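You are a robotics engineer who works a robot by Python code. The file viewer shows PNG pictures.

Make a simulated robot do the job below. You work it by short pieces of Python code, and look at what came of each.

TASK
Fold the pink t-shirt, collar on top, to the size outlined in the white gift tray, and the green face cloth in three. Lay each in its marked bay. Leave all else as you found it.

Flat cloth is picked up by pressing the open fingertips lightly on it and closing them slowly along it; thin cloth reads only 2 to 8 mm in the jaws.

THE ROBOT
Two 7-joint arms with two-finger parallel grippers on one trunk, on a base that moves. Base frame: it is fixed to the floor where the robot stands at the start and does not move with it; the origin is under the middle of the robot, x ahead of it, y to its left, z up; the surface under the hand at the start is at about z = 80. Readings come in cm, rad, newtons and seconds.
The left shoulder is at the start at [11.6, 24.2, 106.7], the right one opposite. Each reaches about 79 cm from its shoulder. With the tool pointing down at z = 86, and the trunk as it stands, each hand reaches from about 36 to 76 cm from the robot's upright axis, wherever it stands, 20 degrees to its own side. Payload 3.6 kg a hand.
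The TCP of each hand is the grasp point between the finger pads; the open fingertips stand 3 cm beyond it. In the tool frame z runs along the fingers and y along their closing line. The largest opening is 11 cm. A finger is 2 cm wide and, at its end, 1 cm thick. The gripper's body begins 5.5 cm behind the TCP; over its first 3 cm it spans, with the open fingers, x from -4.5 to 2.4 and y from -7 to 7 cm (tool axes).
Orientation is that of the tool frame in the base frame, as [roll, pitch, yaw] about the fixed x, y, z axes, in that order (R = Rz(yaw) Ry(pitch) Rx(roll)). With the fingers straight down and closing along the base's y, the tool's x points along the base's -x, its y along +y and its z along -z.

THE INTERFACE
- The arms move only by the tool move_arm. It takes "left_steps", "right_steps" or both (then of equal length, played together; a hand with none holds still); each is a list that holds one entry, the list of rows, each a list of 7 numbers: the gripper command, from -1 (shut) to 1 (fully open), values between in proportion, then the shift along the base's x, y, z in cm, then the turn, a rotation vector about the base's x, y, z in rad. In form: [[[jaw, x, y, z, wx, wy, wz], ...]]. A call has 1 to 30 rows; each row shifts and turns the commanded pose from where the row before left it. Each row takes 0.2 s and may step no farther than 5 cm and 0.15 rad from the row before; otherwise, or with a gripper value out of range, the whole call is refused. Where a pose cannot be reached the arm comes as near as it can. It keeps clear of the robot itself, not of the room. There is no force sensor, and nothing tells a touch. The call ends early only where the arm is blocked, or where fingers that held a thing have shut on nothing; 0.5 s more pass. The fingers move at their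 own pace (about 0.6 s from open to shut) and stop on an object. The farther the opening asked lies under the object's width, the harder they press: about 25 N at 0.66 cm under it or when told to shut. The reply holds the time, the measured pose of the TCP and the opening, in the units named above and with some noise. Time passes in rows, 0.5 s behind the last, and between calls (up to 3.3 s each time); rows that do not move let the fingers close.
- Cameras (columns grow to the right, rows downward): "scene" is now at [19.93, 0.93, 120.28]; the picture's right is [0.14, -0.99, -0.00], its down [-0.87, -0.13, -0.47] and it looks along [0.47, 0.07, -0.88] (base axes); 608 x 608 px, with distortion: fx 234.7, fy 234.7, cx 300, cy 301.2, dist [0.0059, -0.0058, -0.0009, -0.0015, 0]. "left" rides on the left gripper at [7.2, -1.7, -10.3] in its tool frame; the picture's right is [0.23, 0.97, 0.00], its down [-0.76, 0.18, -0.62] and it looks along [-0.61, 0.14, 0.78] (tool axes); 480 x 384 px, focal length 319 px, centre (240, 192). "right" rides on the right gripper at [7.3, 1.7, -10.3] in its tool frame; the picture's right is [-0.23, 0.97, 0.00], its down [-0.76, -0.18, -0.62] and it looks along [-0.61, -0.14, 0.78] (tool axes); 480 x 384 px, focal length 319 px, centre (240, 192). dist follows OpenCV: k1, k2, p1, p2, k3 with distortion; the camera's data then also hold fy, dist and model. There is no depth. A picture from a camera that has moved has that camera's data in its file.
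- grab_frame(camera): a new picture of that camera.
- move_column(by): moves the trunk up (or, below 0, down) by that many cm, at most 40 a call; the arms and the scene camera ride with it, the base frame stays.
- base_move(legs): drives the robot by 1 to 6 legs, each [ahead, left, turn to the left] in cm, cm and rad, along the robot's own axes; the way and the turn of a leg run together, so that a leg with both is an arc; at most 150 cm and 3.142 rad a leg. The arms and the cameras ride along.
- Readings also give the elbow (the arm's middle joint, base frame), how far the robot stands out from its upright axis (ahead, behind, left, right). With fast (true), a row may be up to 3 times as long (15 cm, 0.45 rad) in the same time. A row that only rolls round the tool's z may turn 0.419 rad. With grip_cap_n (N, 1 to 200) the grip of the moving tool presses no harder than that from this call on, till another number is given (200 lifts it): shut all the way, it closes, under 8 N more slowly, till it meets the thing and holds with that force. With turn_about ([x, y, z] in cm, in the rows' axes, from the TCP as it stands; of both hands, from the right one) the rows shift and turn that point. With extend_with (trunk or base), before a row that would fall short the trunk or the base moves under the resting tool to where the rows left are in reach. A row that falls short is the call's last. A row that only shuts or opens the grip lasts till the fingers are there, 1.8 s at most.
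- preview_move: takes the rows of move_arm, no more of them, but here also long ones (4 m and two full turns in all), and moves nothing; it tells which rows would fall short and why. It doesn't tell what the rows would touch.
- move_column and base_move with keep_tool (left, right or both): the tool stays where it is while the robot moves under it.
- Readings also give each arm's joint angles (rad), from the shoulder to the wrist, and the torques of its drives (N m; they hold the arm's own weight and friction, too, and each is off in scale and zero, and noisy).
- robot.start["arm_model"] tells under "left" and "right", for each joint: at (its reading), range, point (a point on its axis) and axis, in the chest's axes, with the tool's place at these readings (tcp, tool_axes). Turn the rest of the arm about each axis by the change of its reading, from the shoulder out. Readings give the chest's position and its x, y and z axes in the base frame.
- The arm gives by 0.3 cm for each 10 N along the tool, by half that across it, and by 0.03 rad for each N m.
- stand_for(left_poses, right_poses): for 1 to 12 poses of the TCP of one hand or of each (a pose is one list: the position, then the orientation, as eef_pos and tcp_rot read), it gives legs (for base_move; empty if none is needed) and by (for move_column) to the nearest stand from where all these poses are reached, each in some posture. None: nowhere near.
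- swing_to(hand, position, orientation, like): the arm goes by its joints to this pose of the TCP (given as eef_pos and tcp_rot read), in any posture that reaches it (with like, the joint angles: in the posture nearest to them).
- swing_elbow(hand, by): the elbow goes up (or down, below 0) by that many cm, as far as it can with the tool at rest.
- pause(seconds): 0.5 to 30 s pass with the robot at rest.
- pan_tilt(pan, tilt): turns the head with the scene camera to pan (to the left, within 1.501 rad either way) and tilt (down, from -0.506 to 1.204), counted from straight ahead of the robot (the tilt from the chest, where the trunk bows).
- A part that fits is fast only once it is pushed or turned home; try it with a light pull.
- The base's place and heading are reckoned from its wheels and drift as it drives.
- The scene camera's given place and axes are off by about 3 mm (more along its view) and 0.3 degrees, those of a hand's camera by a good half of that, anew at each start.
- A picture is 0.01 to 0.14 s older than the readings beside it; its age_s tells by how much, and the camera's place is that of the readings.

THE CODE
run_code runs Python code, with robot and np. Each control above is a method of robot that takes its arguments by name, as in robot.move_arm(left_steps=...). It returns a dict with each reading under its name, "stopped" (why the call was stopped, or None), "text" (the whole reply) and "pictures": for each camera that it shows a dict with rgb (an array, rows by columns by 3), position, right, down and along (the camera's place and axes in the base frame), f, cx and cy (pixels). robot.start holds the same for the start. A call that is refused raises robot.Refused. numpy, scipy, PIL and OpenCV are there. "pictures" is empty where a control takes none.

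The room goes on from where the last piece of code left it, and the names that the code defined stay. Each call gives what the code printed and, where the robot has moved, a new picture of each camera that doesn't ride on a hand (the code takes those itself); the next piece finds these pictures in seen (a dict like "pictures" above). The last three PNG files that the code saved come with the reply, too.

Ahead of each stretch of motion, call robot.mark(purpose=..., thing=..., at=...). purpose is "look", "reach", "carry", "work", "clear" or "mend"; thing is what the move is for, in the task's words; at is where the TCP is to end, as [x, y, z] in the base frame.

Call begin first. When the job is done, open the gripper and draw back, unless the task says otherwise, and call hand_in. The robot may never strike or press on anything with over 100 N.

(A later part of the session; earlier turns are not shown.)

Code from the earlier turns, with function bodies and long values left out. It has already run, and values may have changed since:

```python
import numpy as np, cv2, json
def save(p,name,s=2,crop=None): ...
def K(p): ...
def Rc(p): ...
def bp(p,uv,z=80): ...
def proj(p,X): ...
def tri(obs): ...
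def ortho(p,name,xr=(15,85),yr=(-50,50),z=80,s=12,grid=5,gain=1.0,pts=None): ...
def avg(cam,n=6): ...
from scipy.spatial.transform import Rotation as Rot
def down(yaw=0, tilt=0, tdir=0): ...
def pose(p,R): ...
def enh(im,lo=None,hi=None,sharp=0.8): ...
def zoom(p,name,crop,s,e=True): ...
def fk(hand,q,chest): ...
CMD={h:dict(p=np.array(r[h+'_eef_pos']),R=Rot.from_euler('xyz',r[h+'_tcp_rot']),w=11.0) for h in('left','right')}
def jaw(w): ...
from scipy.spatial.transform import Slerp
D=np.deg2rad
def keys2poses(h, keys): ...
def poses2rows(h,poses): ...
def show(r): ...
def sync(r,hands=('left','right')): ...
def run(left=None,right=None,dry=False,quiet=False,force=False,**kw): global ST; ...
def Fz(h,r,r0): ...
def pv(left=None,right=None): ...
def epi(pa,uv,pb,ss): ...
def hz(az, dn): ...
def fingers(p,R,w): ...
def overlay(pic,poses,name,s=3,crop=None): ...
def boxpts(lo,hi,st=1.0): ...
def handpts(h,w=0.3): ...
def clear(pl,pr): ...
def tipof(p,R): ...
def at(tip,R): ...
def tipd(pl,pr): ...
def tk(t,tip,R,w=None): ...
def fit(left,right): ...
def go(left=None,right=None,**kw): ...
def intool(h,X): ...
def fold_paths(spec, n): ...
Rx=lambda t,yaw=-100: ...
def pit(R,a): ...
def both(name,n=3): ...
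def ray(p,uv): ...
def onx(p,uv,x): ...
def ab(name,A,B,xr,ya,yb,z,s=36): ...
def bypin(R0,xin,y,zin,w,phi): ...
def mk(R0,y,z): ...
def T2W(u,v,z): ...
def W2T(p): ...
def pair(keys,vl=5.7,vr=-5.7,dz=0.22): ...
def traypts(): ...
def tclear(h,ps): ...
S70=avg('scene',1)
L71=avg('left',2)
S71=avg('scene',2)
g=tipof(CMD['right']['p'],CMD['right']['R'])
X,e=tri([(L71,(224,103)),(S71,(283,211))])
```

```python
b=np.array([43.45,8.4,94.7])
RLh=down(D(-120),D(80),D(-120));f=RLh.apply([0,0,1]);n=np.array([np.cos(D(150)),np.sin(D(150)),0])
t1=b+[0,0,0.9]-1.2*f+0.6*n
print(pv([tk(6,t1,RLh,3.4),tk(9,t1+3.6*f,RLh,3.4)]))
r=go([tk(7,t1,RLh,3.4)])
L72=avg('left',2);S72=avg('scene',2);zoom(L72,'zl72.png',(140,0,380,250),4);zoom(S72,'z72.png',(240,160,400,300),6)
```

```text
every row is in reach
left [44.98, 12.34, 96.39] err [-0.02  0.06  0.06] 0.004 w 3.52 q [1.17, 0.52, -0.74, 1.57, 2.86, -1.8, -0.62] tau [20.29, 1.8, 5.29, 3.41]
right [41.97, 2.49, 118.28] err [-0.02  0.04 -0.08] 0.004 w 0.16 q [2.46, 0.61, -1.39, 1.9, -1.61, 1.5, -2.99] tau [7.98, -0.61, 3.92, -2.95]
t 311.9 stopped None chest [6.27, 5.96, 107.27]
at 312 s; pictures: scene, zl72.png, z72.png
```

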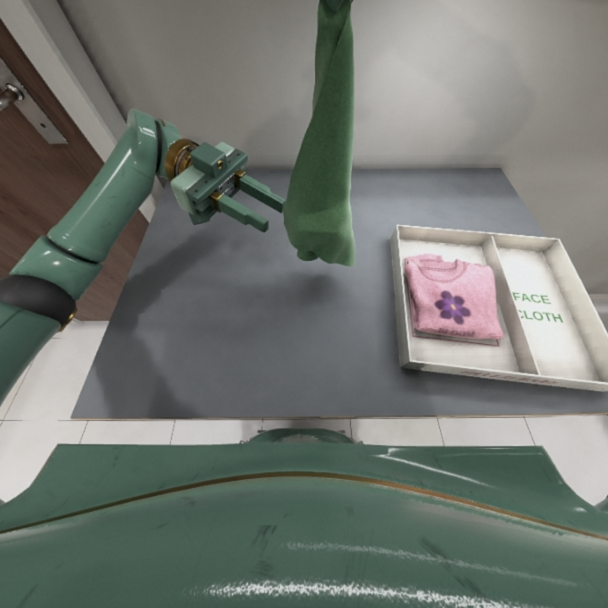

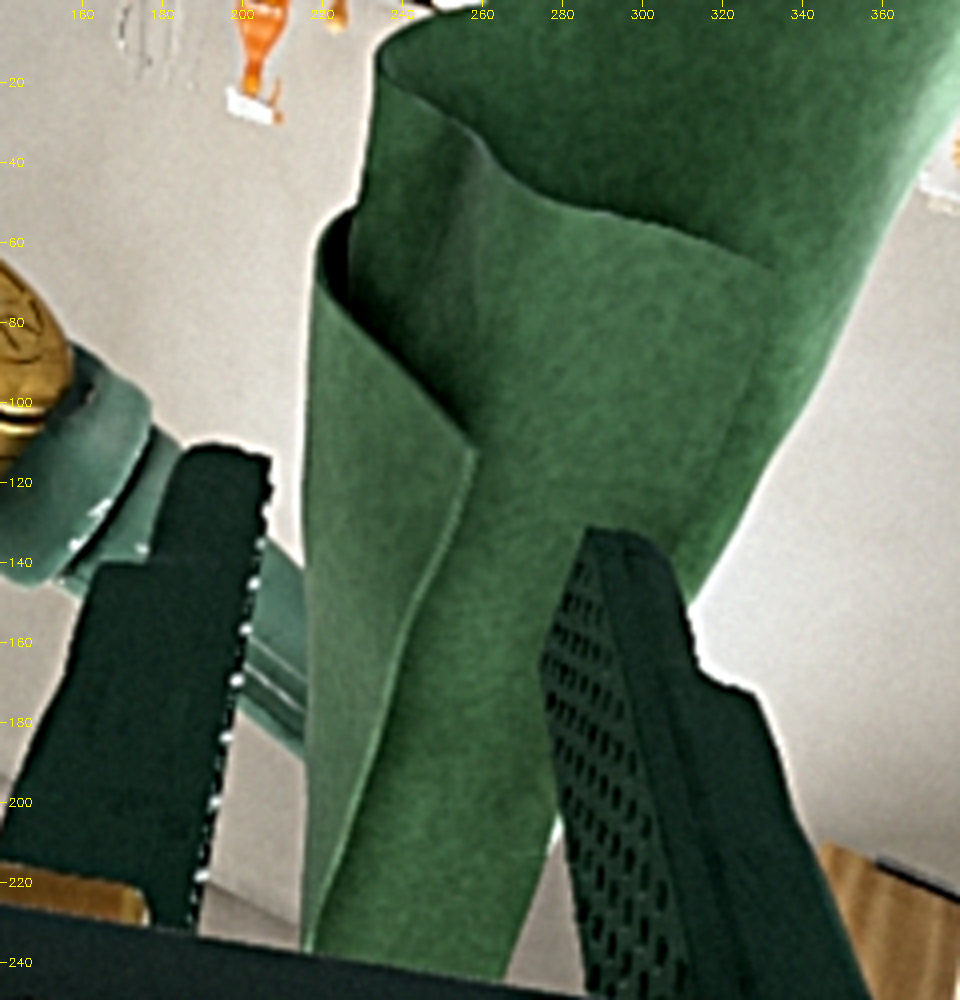

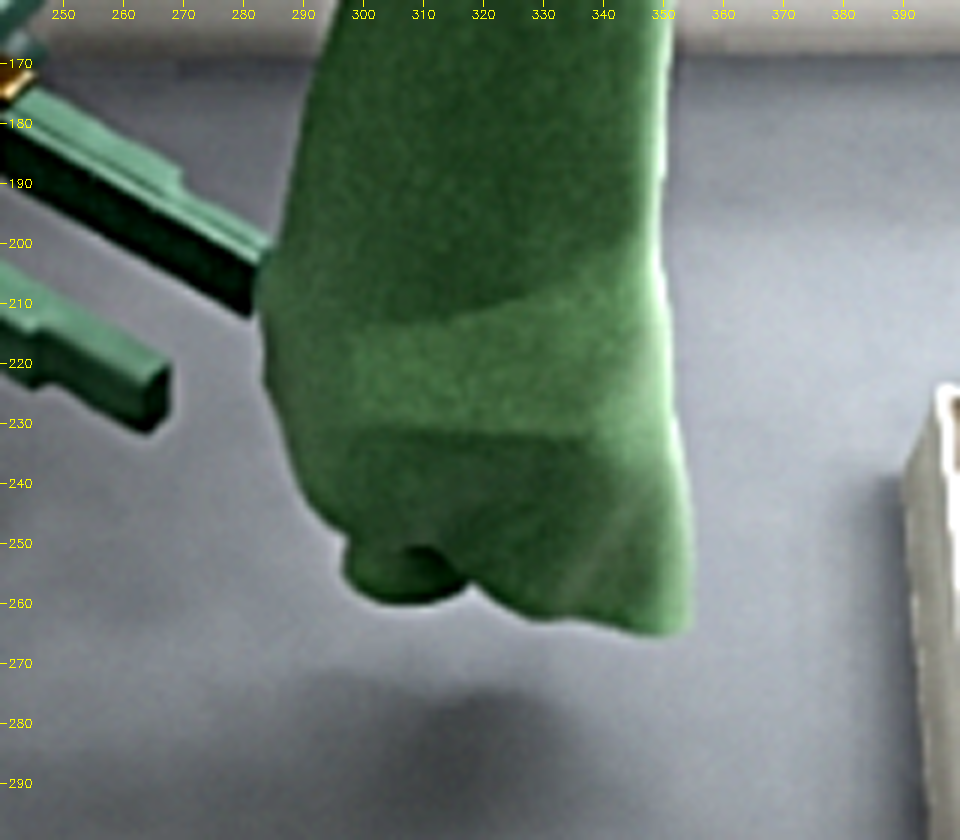

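```python
Rl=CMD['left']['R'];pl_=CMD['left']['p']
for nm,a,c in [('b',(224,103),(258,112)),('edge',(193,72),(219,70)),('a',(273,72),(334,68)),('k',(220,48),(259,34)),('k2',(202,31),(234,16))]:
    X,e=tri([(L71,a),(L72,c)]);print(nm,X.round(2),e,'tool',Rl.inv().apply(X-pl_).round(2))
X,e=tri([(L71,(224,103)),(L72,(258,112)),(S72,(284,223))]);print(X.round(2),e,Rl.inv().apply(X-pl_).round(2))
print(Rl.apply([1,0,0]),Rl.apply([0,1,0]))
```

```text
b [42.97  6.74 95.06] [0.04, 0.04] tool [0.24 1.02 5.95]
edge [40.27  7.01 93.51] [0.08, 0.08] tool [ 1.58 -1.47  7.31]
a [45.67  4.4  92.14] [0.06, 0.06] tool [3.   4.52 7.12]
k [41.61  5.9  91.42] [0.02, 0.02] tool [3.58 0.26 7.97]
k2 [40.08  6.12 90.76] [0.12, 0.12] tool [ 4.13 -1.17  8.65]
[43.5   8.35 94.7 ] [0.1, 0.1, 0.01] [0.89 0.67 4.37]
[ 0.08682409  0.15038373 -0.98480775] [ 8.66025404e-01 -5.00000000e-01  5.55111512e-17]
at 312 s; pictures: none, as the robot has not moved
```

```python
t2=t1+3.6*f+0.2*n
r=go([tk(4,t2,RLh,3.2),tk(8,t2,RLh,0),(9,None,None,0)])
L73=avg('left',2);S73=avg('scene',2);zoom(L73,'zl73.png',(140,0,380,250),4);zoom(S73,'z73.png',(240,160,400,300),6)
```

```text
left [43.09, 9.34, 95.71] err [0.04 0.03 0.01] 0.004 w 0.2 q [1.13, 0.48, -0.75, 1.65, 2.76, -1.7, -0.61] tau [19.54, 1.28, 5.34, 3.64]
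right [41.98, 2.48, 118.28] err [-0.01  0.03 -0.08] 0.004 w 0.16 q [2.46, 0.61, -1.39, 1.9, -1.61, 1.5, -2.99] tau [8.16, -1.3, 3.96, -3.05]
t 315.2 stopped None chest [6.28, 5.95, 107.27]
at 315 s; pictures: scene, zl73.png, z73.png
```

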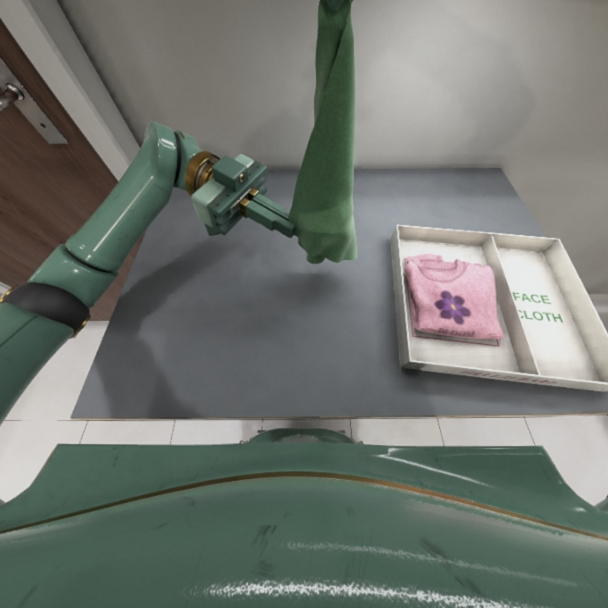

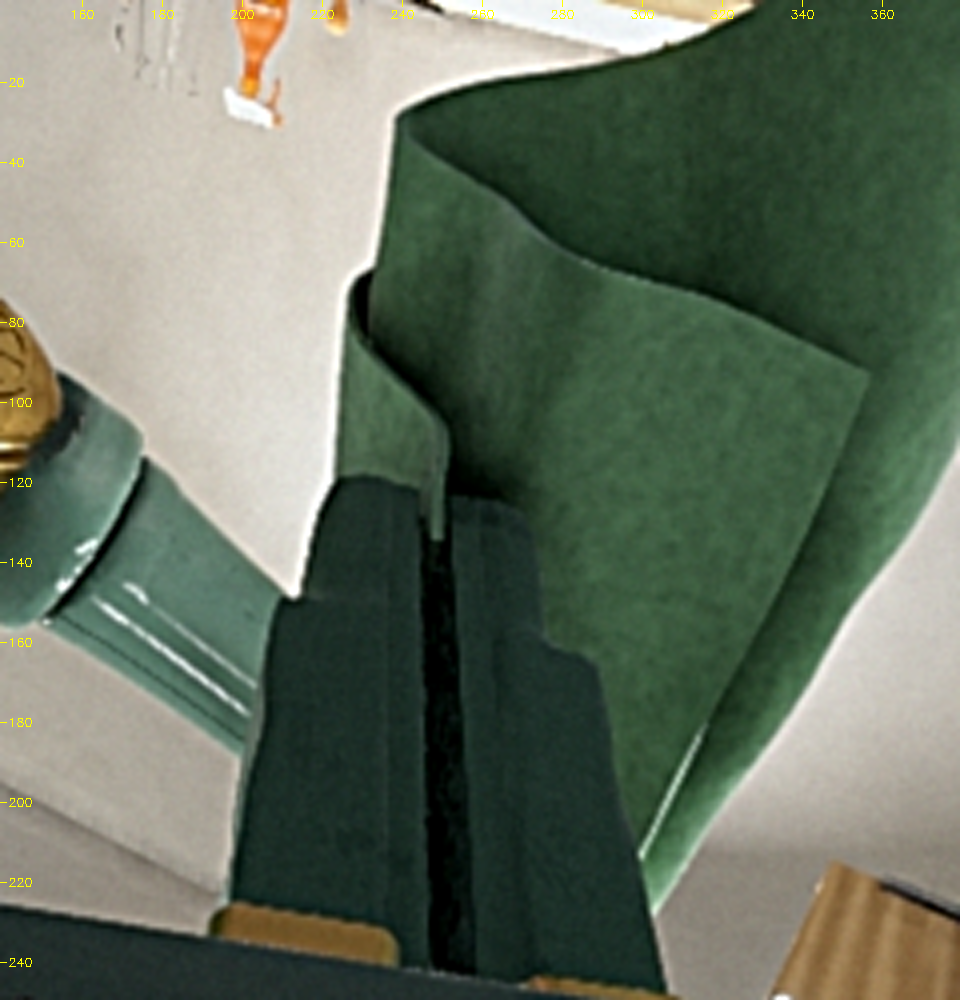

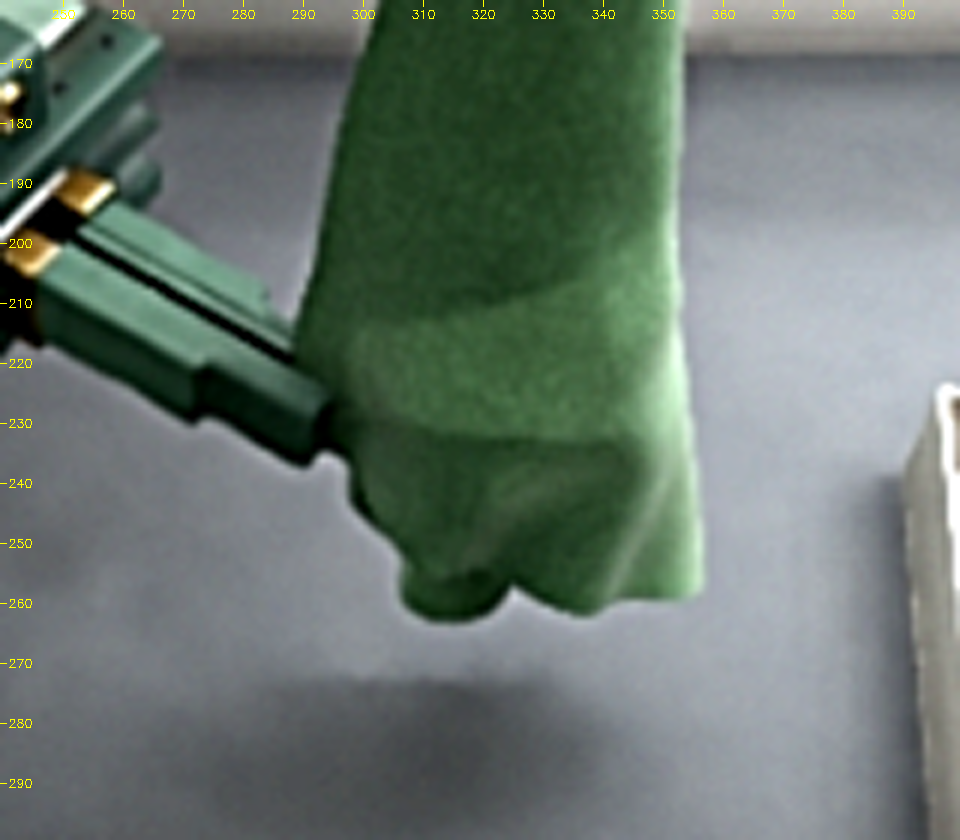

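```python
RLs=down(D(-90),D(10),D(-90));RRs=down(D(-90),D(10),D(90))
def slerp2(A,B,s): return Slerp([0,1],Rot.concatenate([A,B]))(s)
tl0=tipof(CMD['left']['p'],CMD['left']['R']);tr0=tipof(CMD['right']['p'],CMD['right']['R'])
d0=tl0-tr0;print(np.linalg.norm(d0))
RA=CMD['right']['R'];RB=pit(RRs,-42);LA=CMD['left']['R'];LB=pit(RLs,-42)
print(np.rad2deg((RB*RA.inv()).as_rotvec()),np.rad2deg((LB*LA.inv()).as_rotvec()))
N=24;pl=[];pr=[]
for i in range(1,N+1):
    u=i/N;s=0.45*u+0.55*(3*u*u-2*u**3)
    tr=tr0+(np.array([52,1.5,108.2])-tr0)*np.array([s,s,s**1.6])
    a=d0/np.linalg.norm(d0);e=np.array([0,1.,0]);om=np.arccos(a@e);dv=(np.sin((1-s)*om)*a+np.sin(s*om)*e)/np.sin(om)
    tl=tr+dv*(np.linalg.norm(d0)-0.6*np.sin(np.pi*s)-0.2*s)
    Rr=slerp2(RA,RB,s);Rl=slerp2(LA,LB,s)
    pl.append((at(tl,Rl),Rl,0));pr.append((at(tr,Rr),Rr,0))
print(clear(pl,pr),tipd(pl,pr))
robot.mark(purpose='work',thing='green face cloth',at=pl[-1][0].tolist())
r=run(pl,pr)
S74=avg('scene',1);save(S74,'s74.png',2);L74,R74=both('lr74.png',1)
```

```text
21.04629220310152
[  56.65595722   35.75867489 -108.31787475] [ 56.63664973 -54.18408544  50.88929824]
[17.4 17.3 17.1 17.  16.9 16.7 16.6 16.5 16.4 16.4 16.4 16.6 16.7 17.
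 17.3 16.7 15.4 14.3 13.3 12.4 11.6 11.  10.5 10.1] [21.  20.9 20.9 20.8 20.7 20.7 20.6 20.5 20.4 20.4 20.4 20.3 20.3 20.4
 20.4 20.4 20.5 20.5 20.6 20.7 20.7 20.8 20.8 20.8]
left [50.13, 22.94, 110.39] err [ 0.11  0.07 -0.01] 0.007 w 0.2 q [1.91, 0.79, -1.0, 2.12, 1.98, -2.08, 0.29] tau [17.88, 0.64, 5.71, 0.13]
right [49.99, 1.03, 110.31] err [-0.03  0.05 -0.09] 0.003 w 0.16 q [2.33, 0.5, -1.51, 1.99, -2.3, 1.71, -0.62] tau [9.0, 0.78, 4.37, -2.2]
t 320.7 stopped None chest [6.27, 5.94, 107.27]
at 322 s; pictures: scene, s74.png, lr74.png
```

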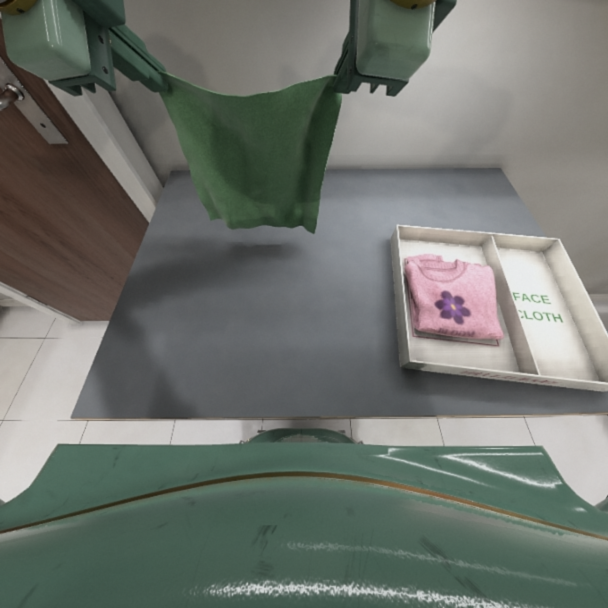

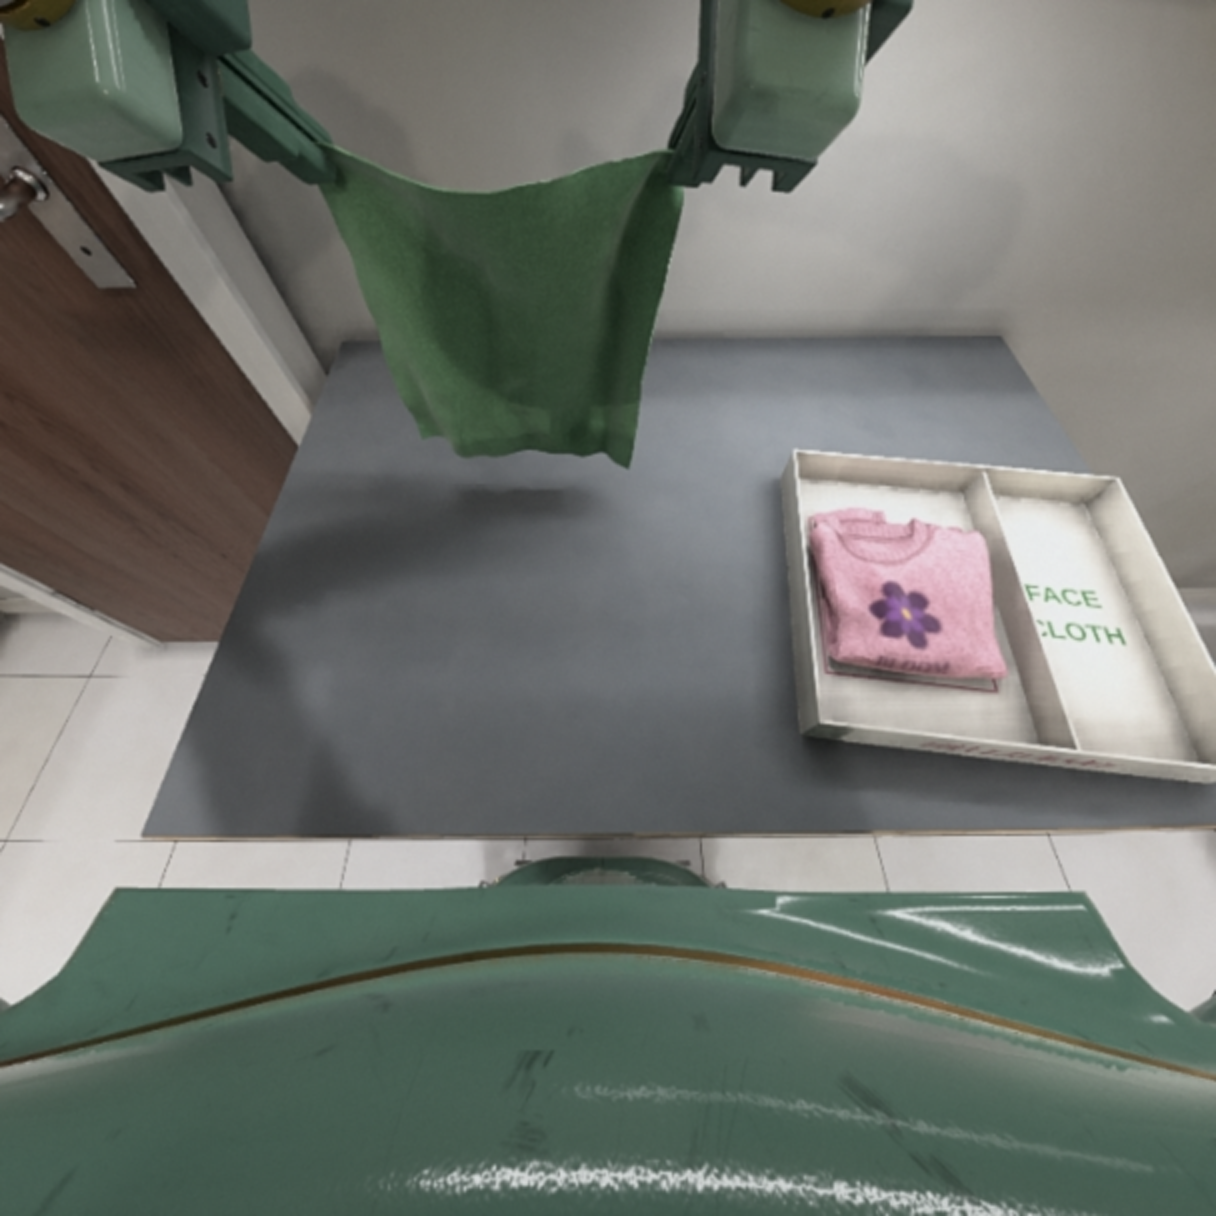

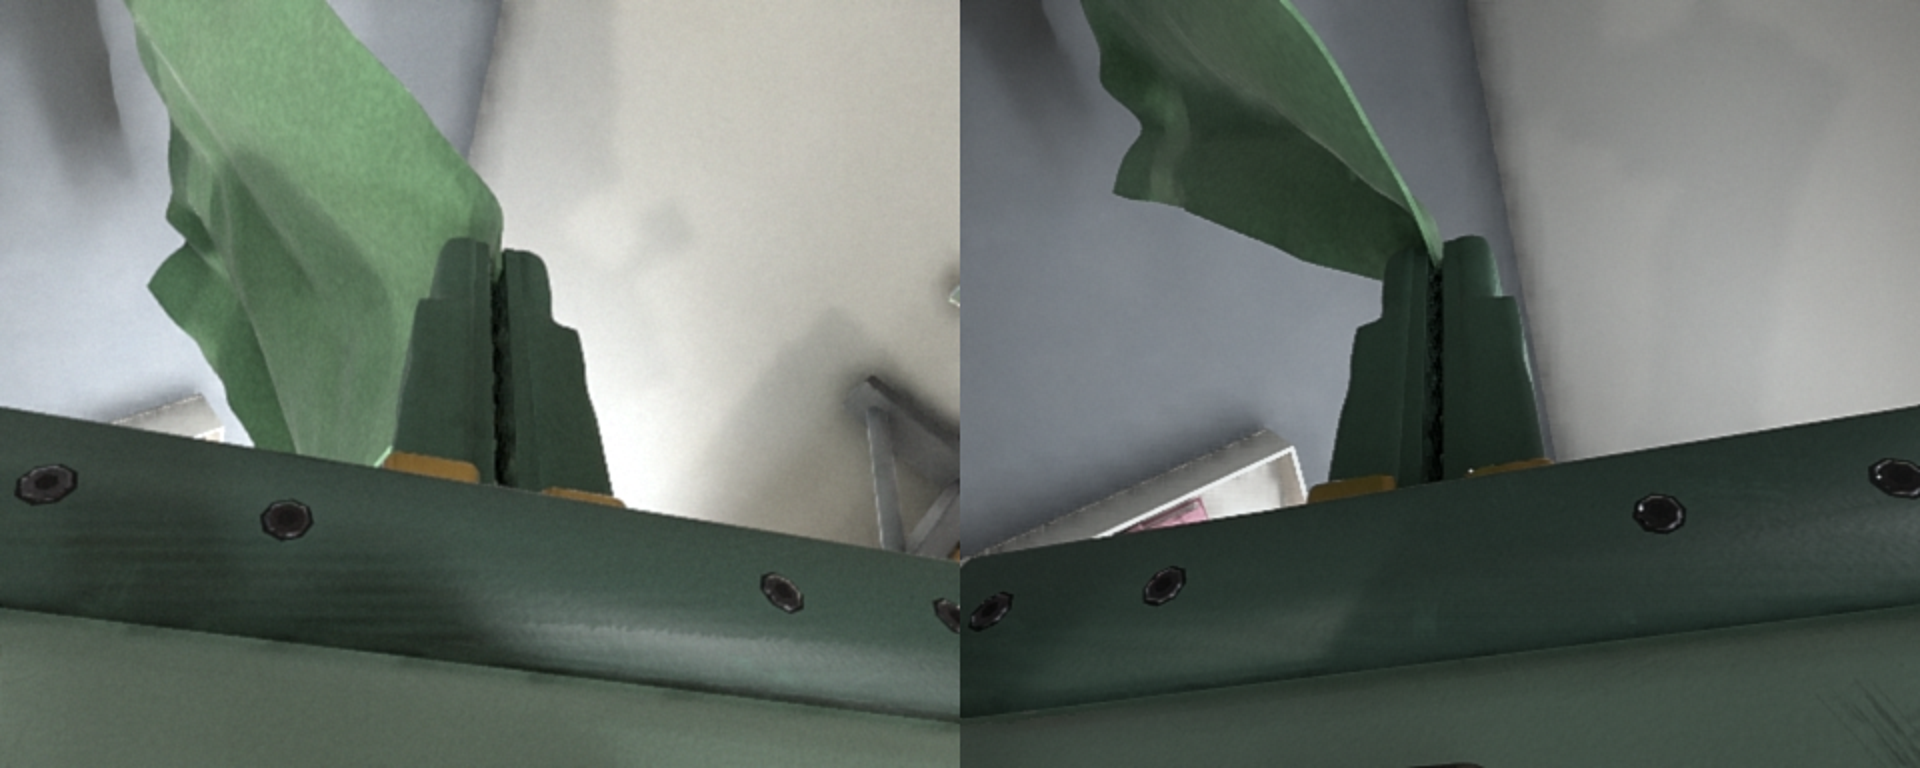

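```python
X,e=tri([(S74,(315,233.5)),(R74,(77,95.5)),(L74,(74.5,143))]);print(X.round(2),e)
print([onx(S74,uv,52).round(1).tolist() for uv in [(167,73),(200,90),(243,96),(290,88),(336,75),(211,218),(232,228),(270,226)]])
print(tipof(CMD['left']['p'],CMD['left']['R']),tipof(CMD['right']['p'],CMD['right']['R']))
```

```text
[51.1   3.28 84.5 ] [0.4, 0.31, 0.13]
[[52.0, 21.1, 108.9], [52.0, 17.9, 107.4], [52.0, 12.9, 106.8], [52.0, 7.1, 107.6], [52.0, 1.8, 108.8], [52.0, 23.1, 87.9], [52.0, 19.7, 85.3], [52.0, 12.0, 85.8]]
[ 52.         22.3462922 108.2      ] [ 52.    1.5 108.2]
at 322 s; pictures: none, as the robot has not moved
```

```python
def pair2(keys,yl,yr,dz=0.22):
    kl=[];kr=[]
    for k in keys:
        t,x,z,ph=k[:4];w=k[4] if len(k)>4 else None
        kl.append(tk(t,(x,yl,z),pit(RLs,ph),w));kr.append(tk(t,(x+DX,yr,z+dz),pit(RRs,ph),w))
    return kl,kr
DX=0.6
keys=[(6,60,106.6,-54),(10,63,105,-57),(14,60.5,102.6,-55),(19,52.5,96.5,-42),(25,43.5,89,-24),(31,36.5,83,-8),(33,35.5,82.2,-6)]
kl,kr=pair2(keys,22.7,1.2)
pl,pr=fit(kl,kr)
H=np.vstack([p[1].apply(handpts(h,.3))+p[0] for h,ps in(('left',pl),('right',pr)) for p in ps]);print('max z beyond x=54',H[H[:,0]>54][:,2].max(),len(pl),pv(kl,kr))
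r=run(pl,pr)
S75=avg('scene',3);L75,R75=both('lr75.png',1);ortho(S75,'o75.png',(28,68),(-8,32),80.2,22,2)
```

```text
max z beyond x=54 119.86226569370923 33 every row is in reach
left [35.21, 23.34, 85.21] err [0.02 0.12 0.07] 0.002 w 0.2 q [1.37, 0.97, -1.18, 2.47, 1.94, -1.93, 0.47] tau [13.77, 2.53, 5.13, 1.63]
right [35.82, 0.71, 85.3] err [ 0.03  0.03 -0.06] 0.003 w 0.16 q [1.81, 0.52, -1.65, 2.29, -2.28, 1.64, -0.29] tau [9.22, -0.6, 4.58, 0.5]
t 329.1 stopped None chest [6.27, 5.96, 107.26]
at 329 s; pictures: scene, lr75.png, o75.png
```

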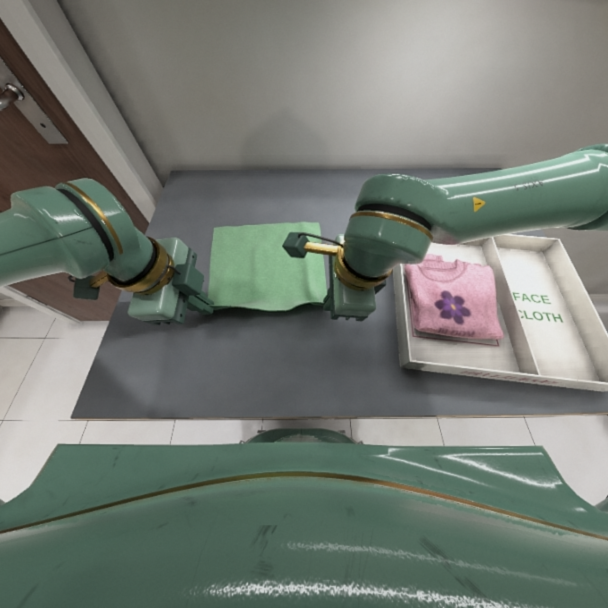

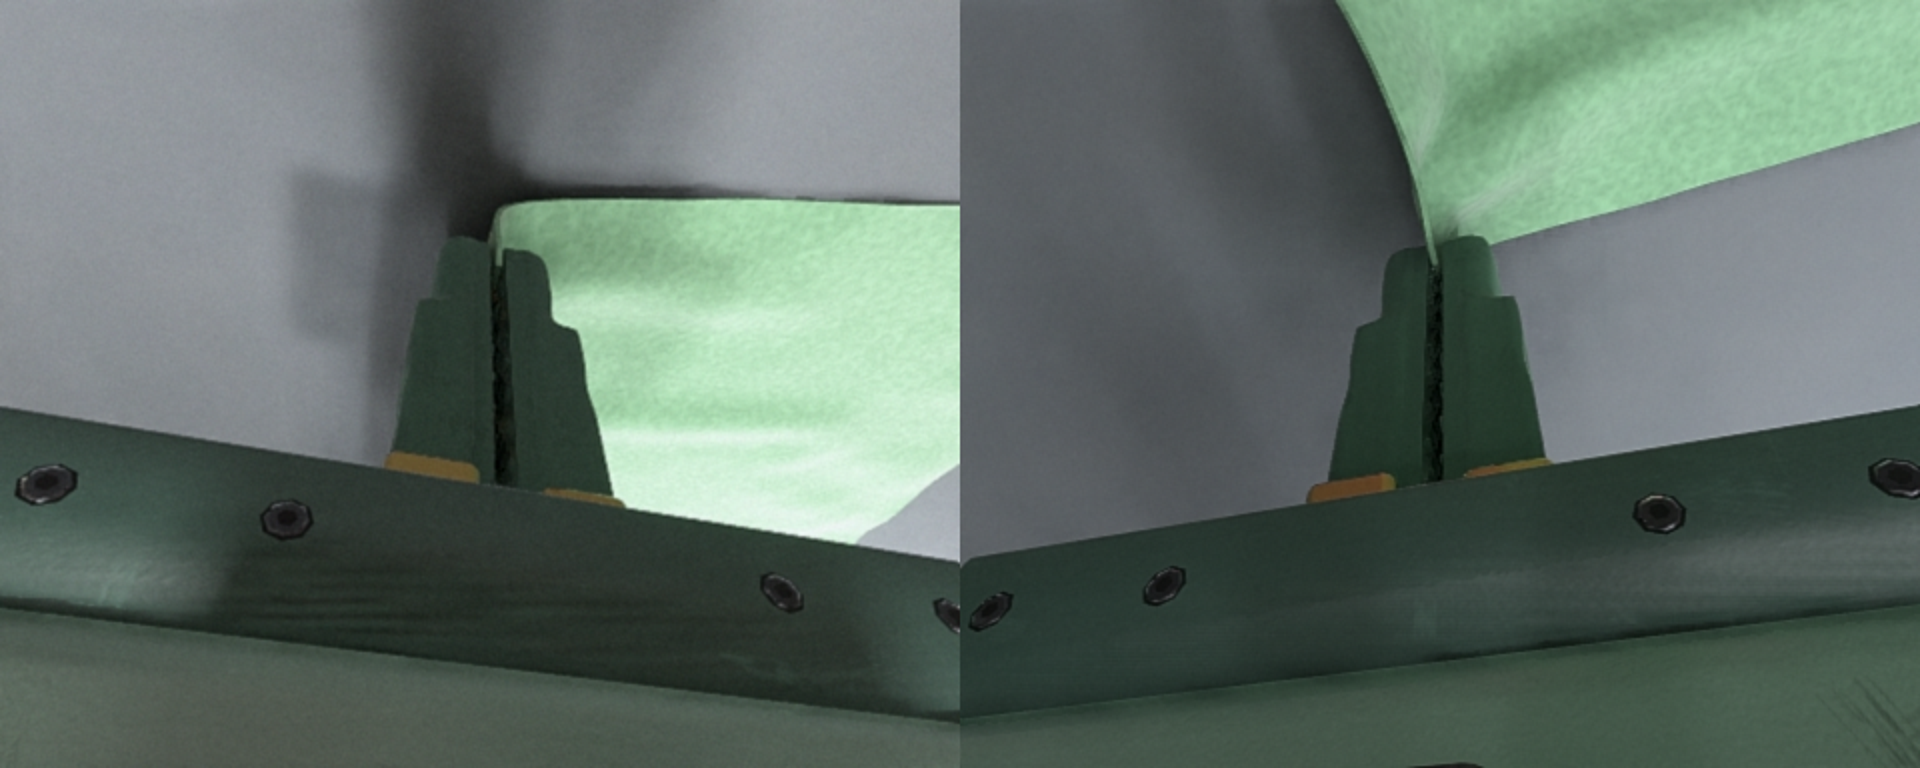

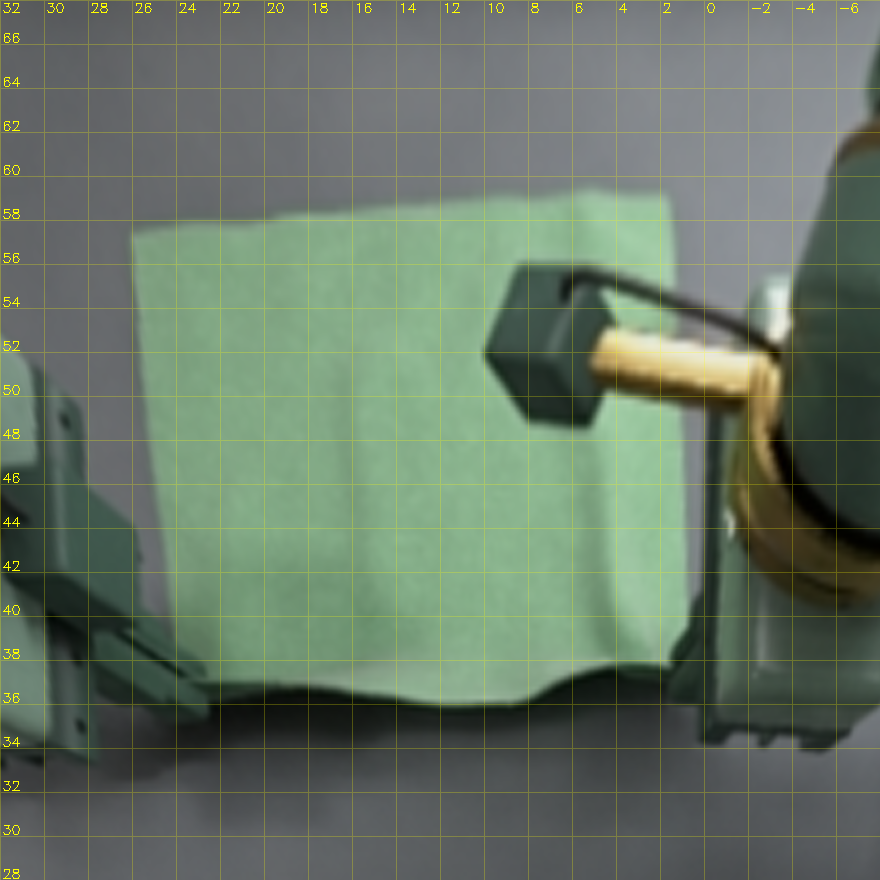

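```python
CA=D(4);CE=np.array([np.cos(CA),np.sin(CA),0]);CL=np.array([-np.sin(CA),np.cos(CA),0]);CO=np.array([58.5,14.2,0]);CR=Rot.from_euler('z',CA)
def C2W(s,l,z): return CO-s*CE+l*CL+[0,0,z]
def W2C(p): d=np.array(p)-CO;return np.array([-d@CE,d@CL,p[2]])
print(W2C(tipof(CMD['left']['p'],CMD['left']['R'])),W2C(tipof(CMD['right']['p'],CMD['right']['R'])))
def pair3(keys,ll,lr,ds=0,dz=0.22):
    kl=[];kr=[]
    for k in keys:
        t,s,z,ph=k[:4];w=k[4] if len(k)>4 else None
        kl.append(tk(t,C2W(s,ll,z),CR*pit(RLs,ph),w));kr.append(tk(t,C2W(s+ds,lr,z+dz),CR*pit(RRs,ph),w))
    return kl,kr
keys=[(4,20.3,84.7,2),(8,16.8,85.9,16),(12,13.2,84.3,28),(16,10.9,81.7,36)]
r=go(*pair3(keys,11.0,-11.2,-0.2))
S76=avg('scene',3);L76,R76=both('lr76.png',1);ortho(S76,'o76.png',(32,64),(-4,32),80.4,25,2)
```

```text
[22.35104313 10.08369332 82.2       ] [ 23.25226888 -11.40578764  82.42      ]
left [48.61, 25.09, 84.17] err [0.05 0.04 0.08] 0.003 w 0.2 q [1.61, 0.59, -1.42, 1.28, 2.83, -2.35, 0.18] tau [22.79, 0.98, 6.06, 1.63]
right [50.35, 1.88, 84.29] err [-0.03 -0.   -0.02] 0.007 w 0.16 q [1.81, 0.1, -1.8, 0.9, -1.66, 2.14, -1.55] tau [13.34, 0.66, 3.55, -0.63]
t 333.4 stopped None chest [6.29, 5.95, 107.26]
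at 333 s; pictures: scene, lr76.png, o76.png
```

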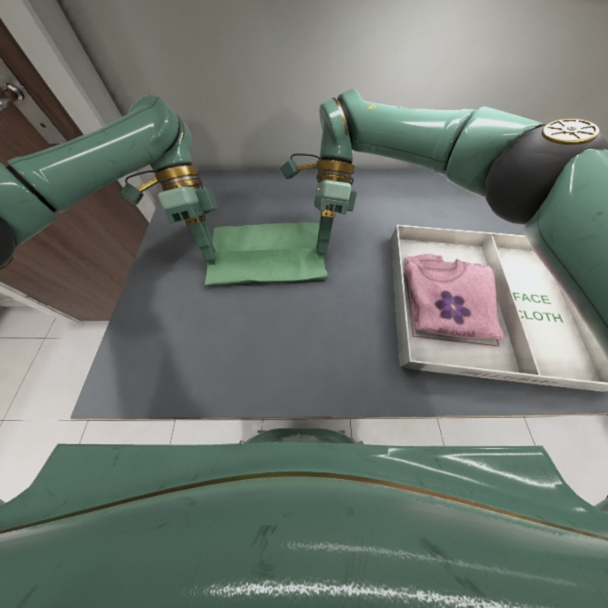

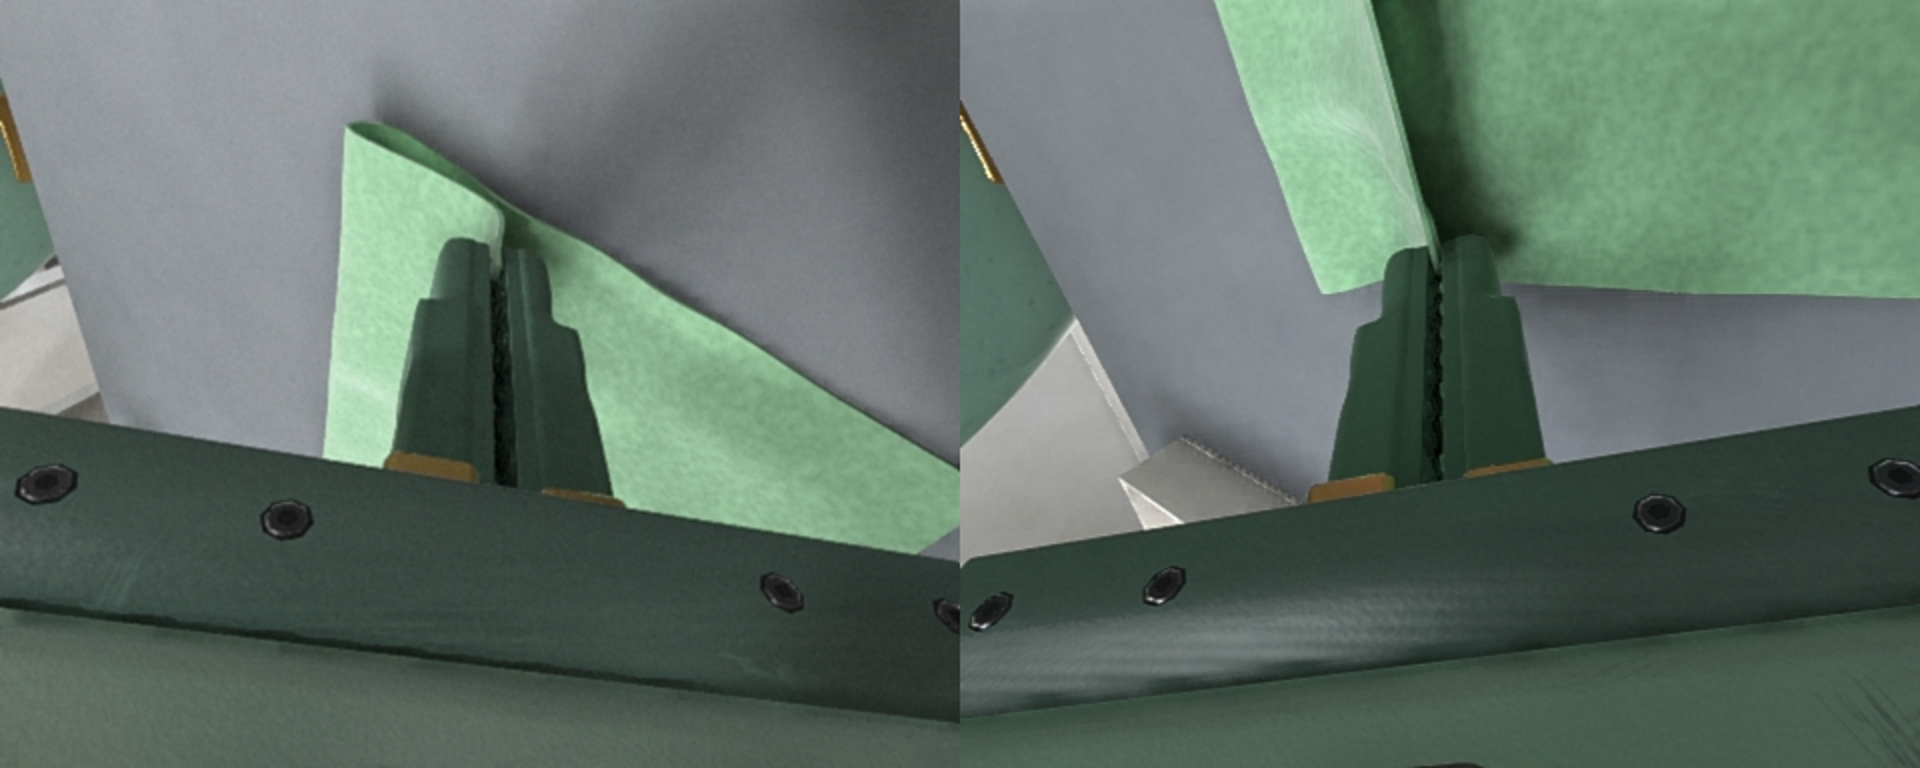

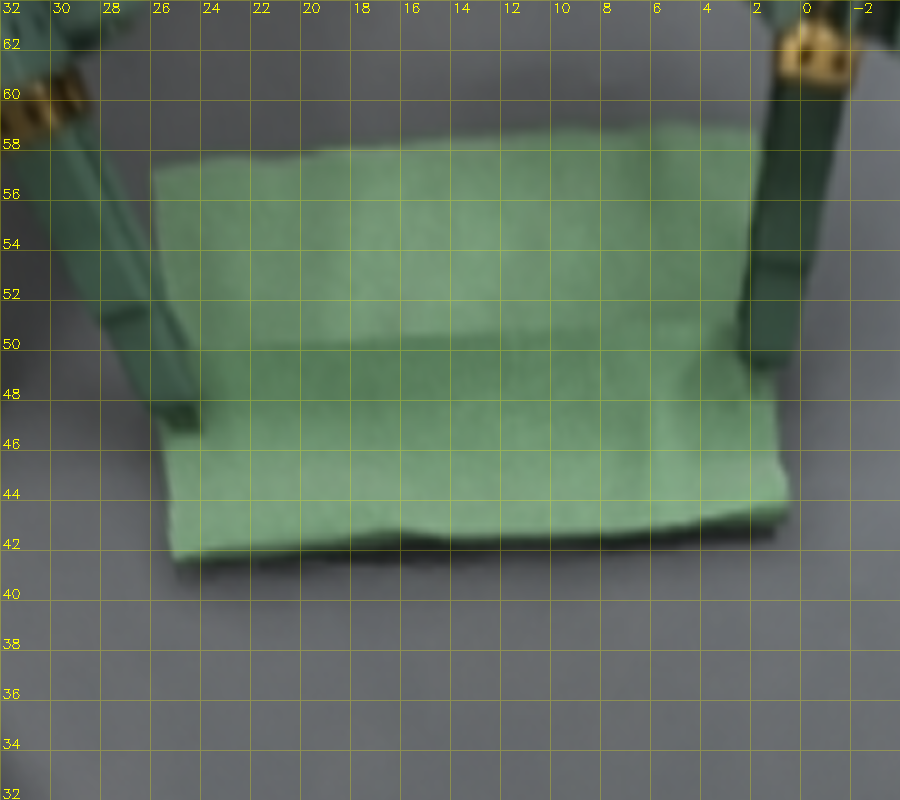

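```python
keys=[(1,10.7,81.6,36,0.2),(4,9.3,81.2,28,2.4),(8,6.3,81.5,12,2.8),(12,1.8,84.0,0,3.0)]
r=go(*pair3(keys,11.0,-11.2,-0.2));r0=r
S77=avg('scene',3);L77,R77=both('lr77.png',2);ortho(S77,'o77.png',(32,64),(-4,32),80.4,25,2)
ab('ab.png',L77,R77,(44,64),(16,32),(-5,11),80.2,40)
```

```text
left [55.99, 25.66, 87.03] err [0.09 0.09 0.08] 0.006 w 3.0 q [1.52, 0.65, -1.1, 1.52, 2.1, -2.07, 0.0] tau [21.81, 1.73, 6.2, 2.19]
right [57.78, 2.29, 87.13] err [ 0.06 -0.11 -0.04] 0.004 w 2.84 q [1.88, 0.24, -1.67, 1.2, -1.88, 1.64, -1.19] tau [12.86, 0.51, 4.59, -0.25]
t 336.3 stopped None chest [6.3, 5.95, 107.25]
at 336 s; pictures: scene, lr77.png, o77.png, ab.png
```

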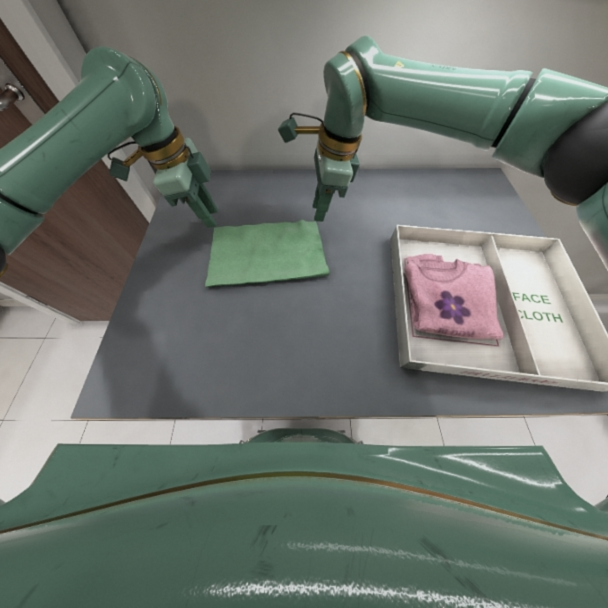

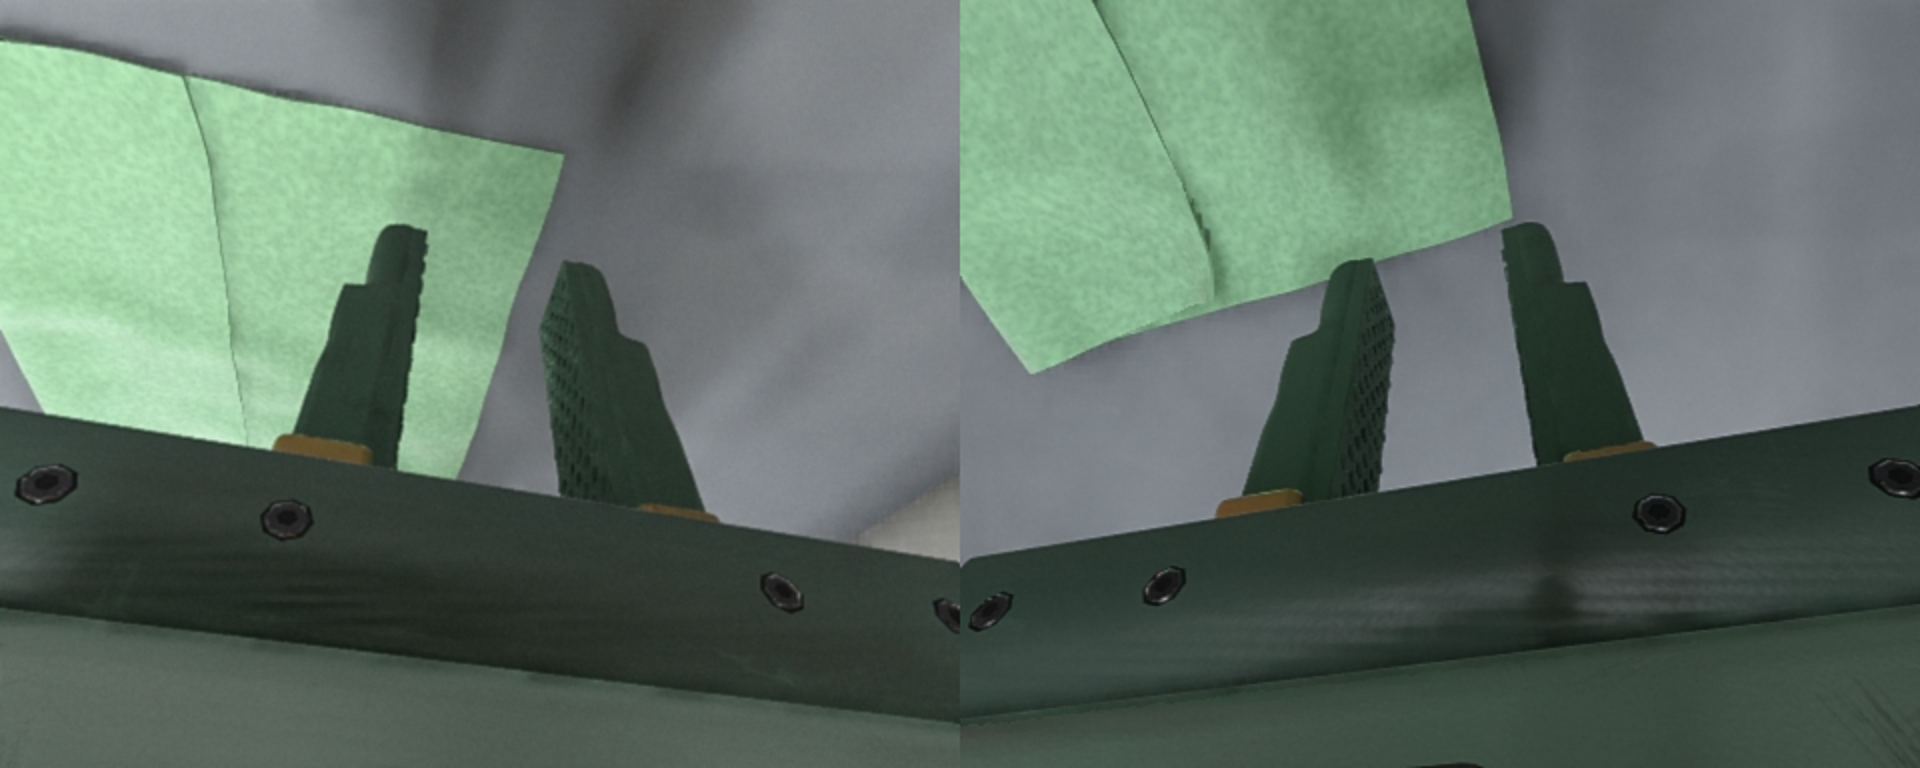

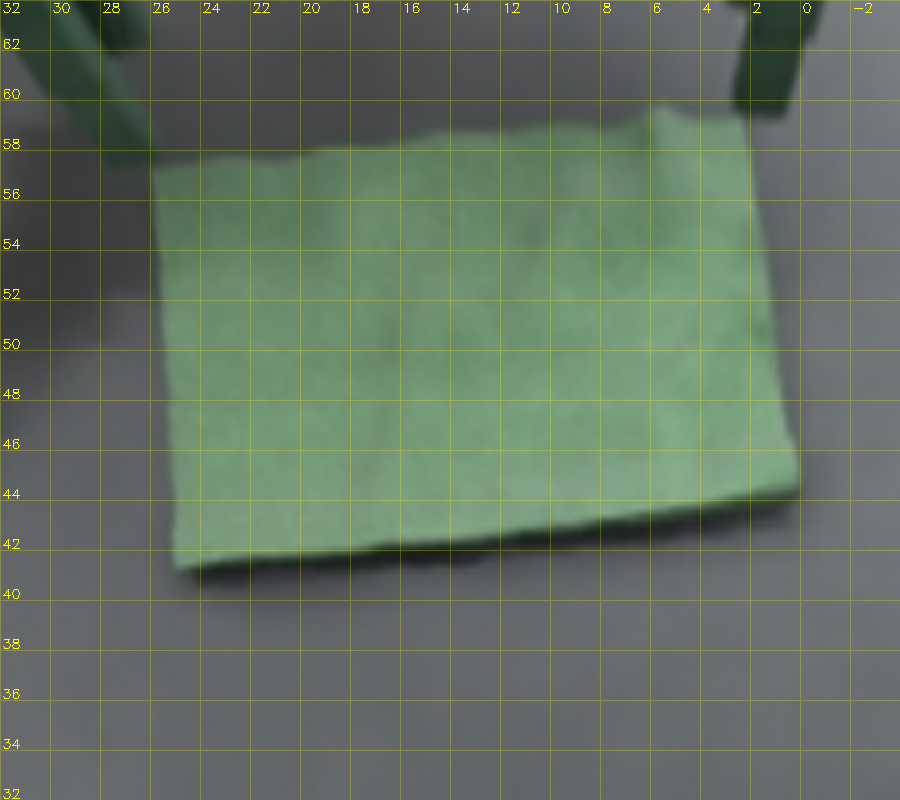

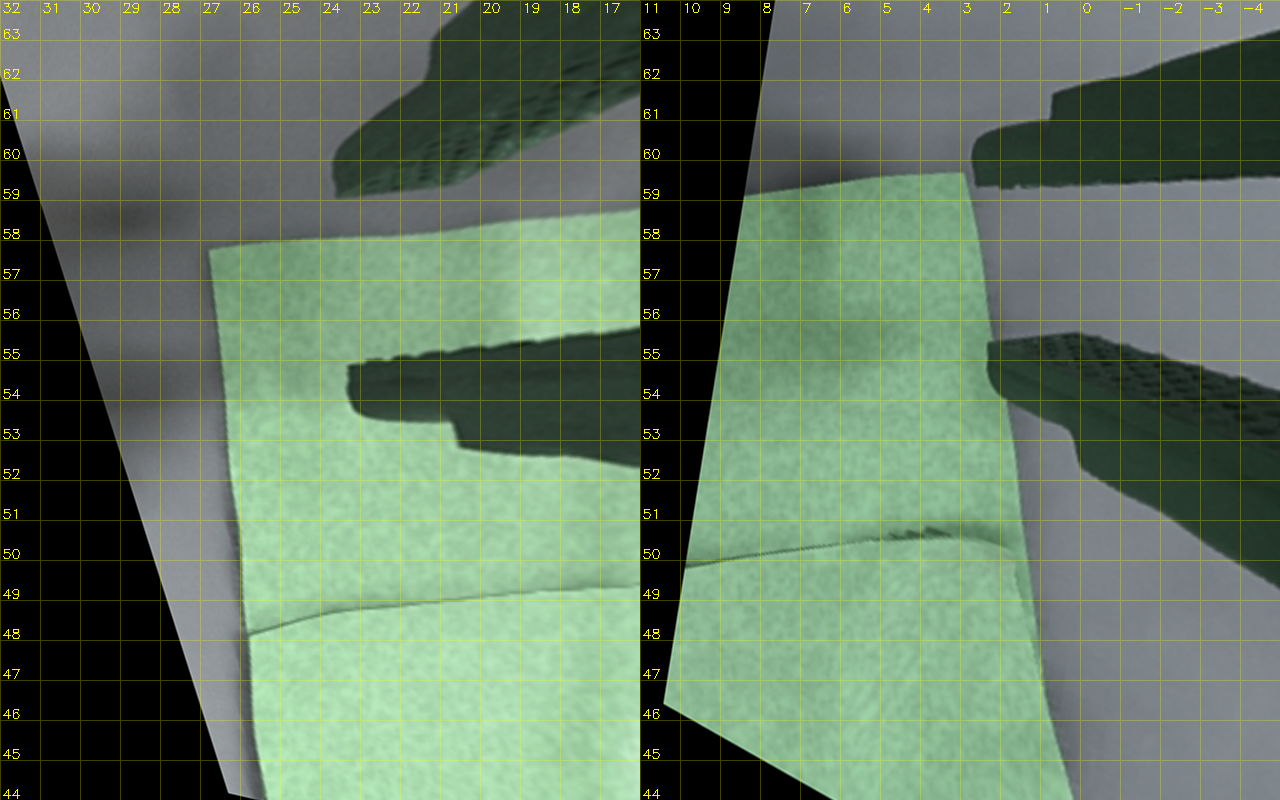

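```python
robot.mark(purpose='reach',thing='green face cloth',at=[57,26,83])
A=CR*pit(RLs,3);B=CR*pit(RRs,3)
r=go([tk(3,(57.0,25.55,81.3),A,2.9),tk(5,(57.0,25.55,79.8),A,2.9)],[tk(3,(58.7,3.9,81.5),B,2.9),tk(5,(58.7,3.9,80.05),B,2.9)])
print(Fz('left',r,r0),Fz('right',r,r0))
L78,R78=both('lr78.png',1)
```

```text
left [57.11, 26.14, 83.0] err [-0.01  0.06  0.25] 0.003 w 2.96 q [1.46, 0.59, -1.1, 1.38, 2.05, -2.04, -0.11] tau [20.62, 0.95, 4.74, 1.62]
right [58.91, 3.28, 83.3] err [ 0.02 -0.11  0.3 ] 0.006 w 2.8 q [1.81, 0.15, -1.69, 1.02, -1.86, 1.62, -1.28] tau [10.26, -0.01, 2.59, 0.13]
t 337.6 stopped None chest [6.16, 5.94, 107.31]
3.11960226017215 5.5456174282147686
at 338 s; pictures: scene, lr78.png
```

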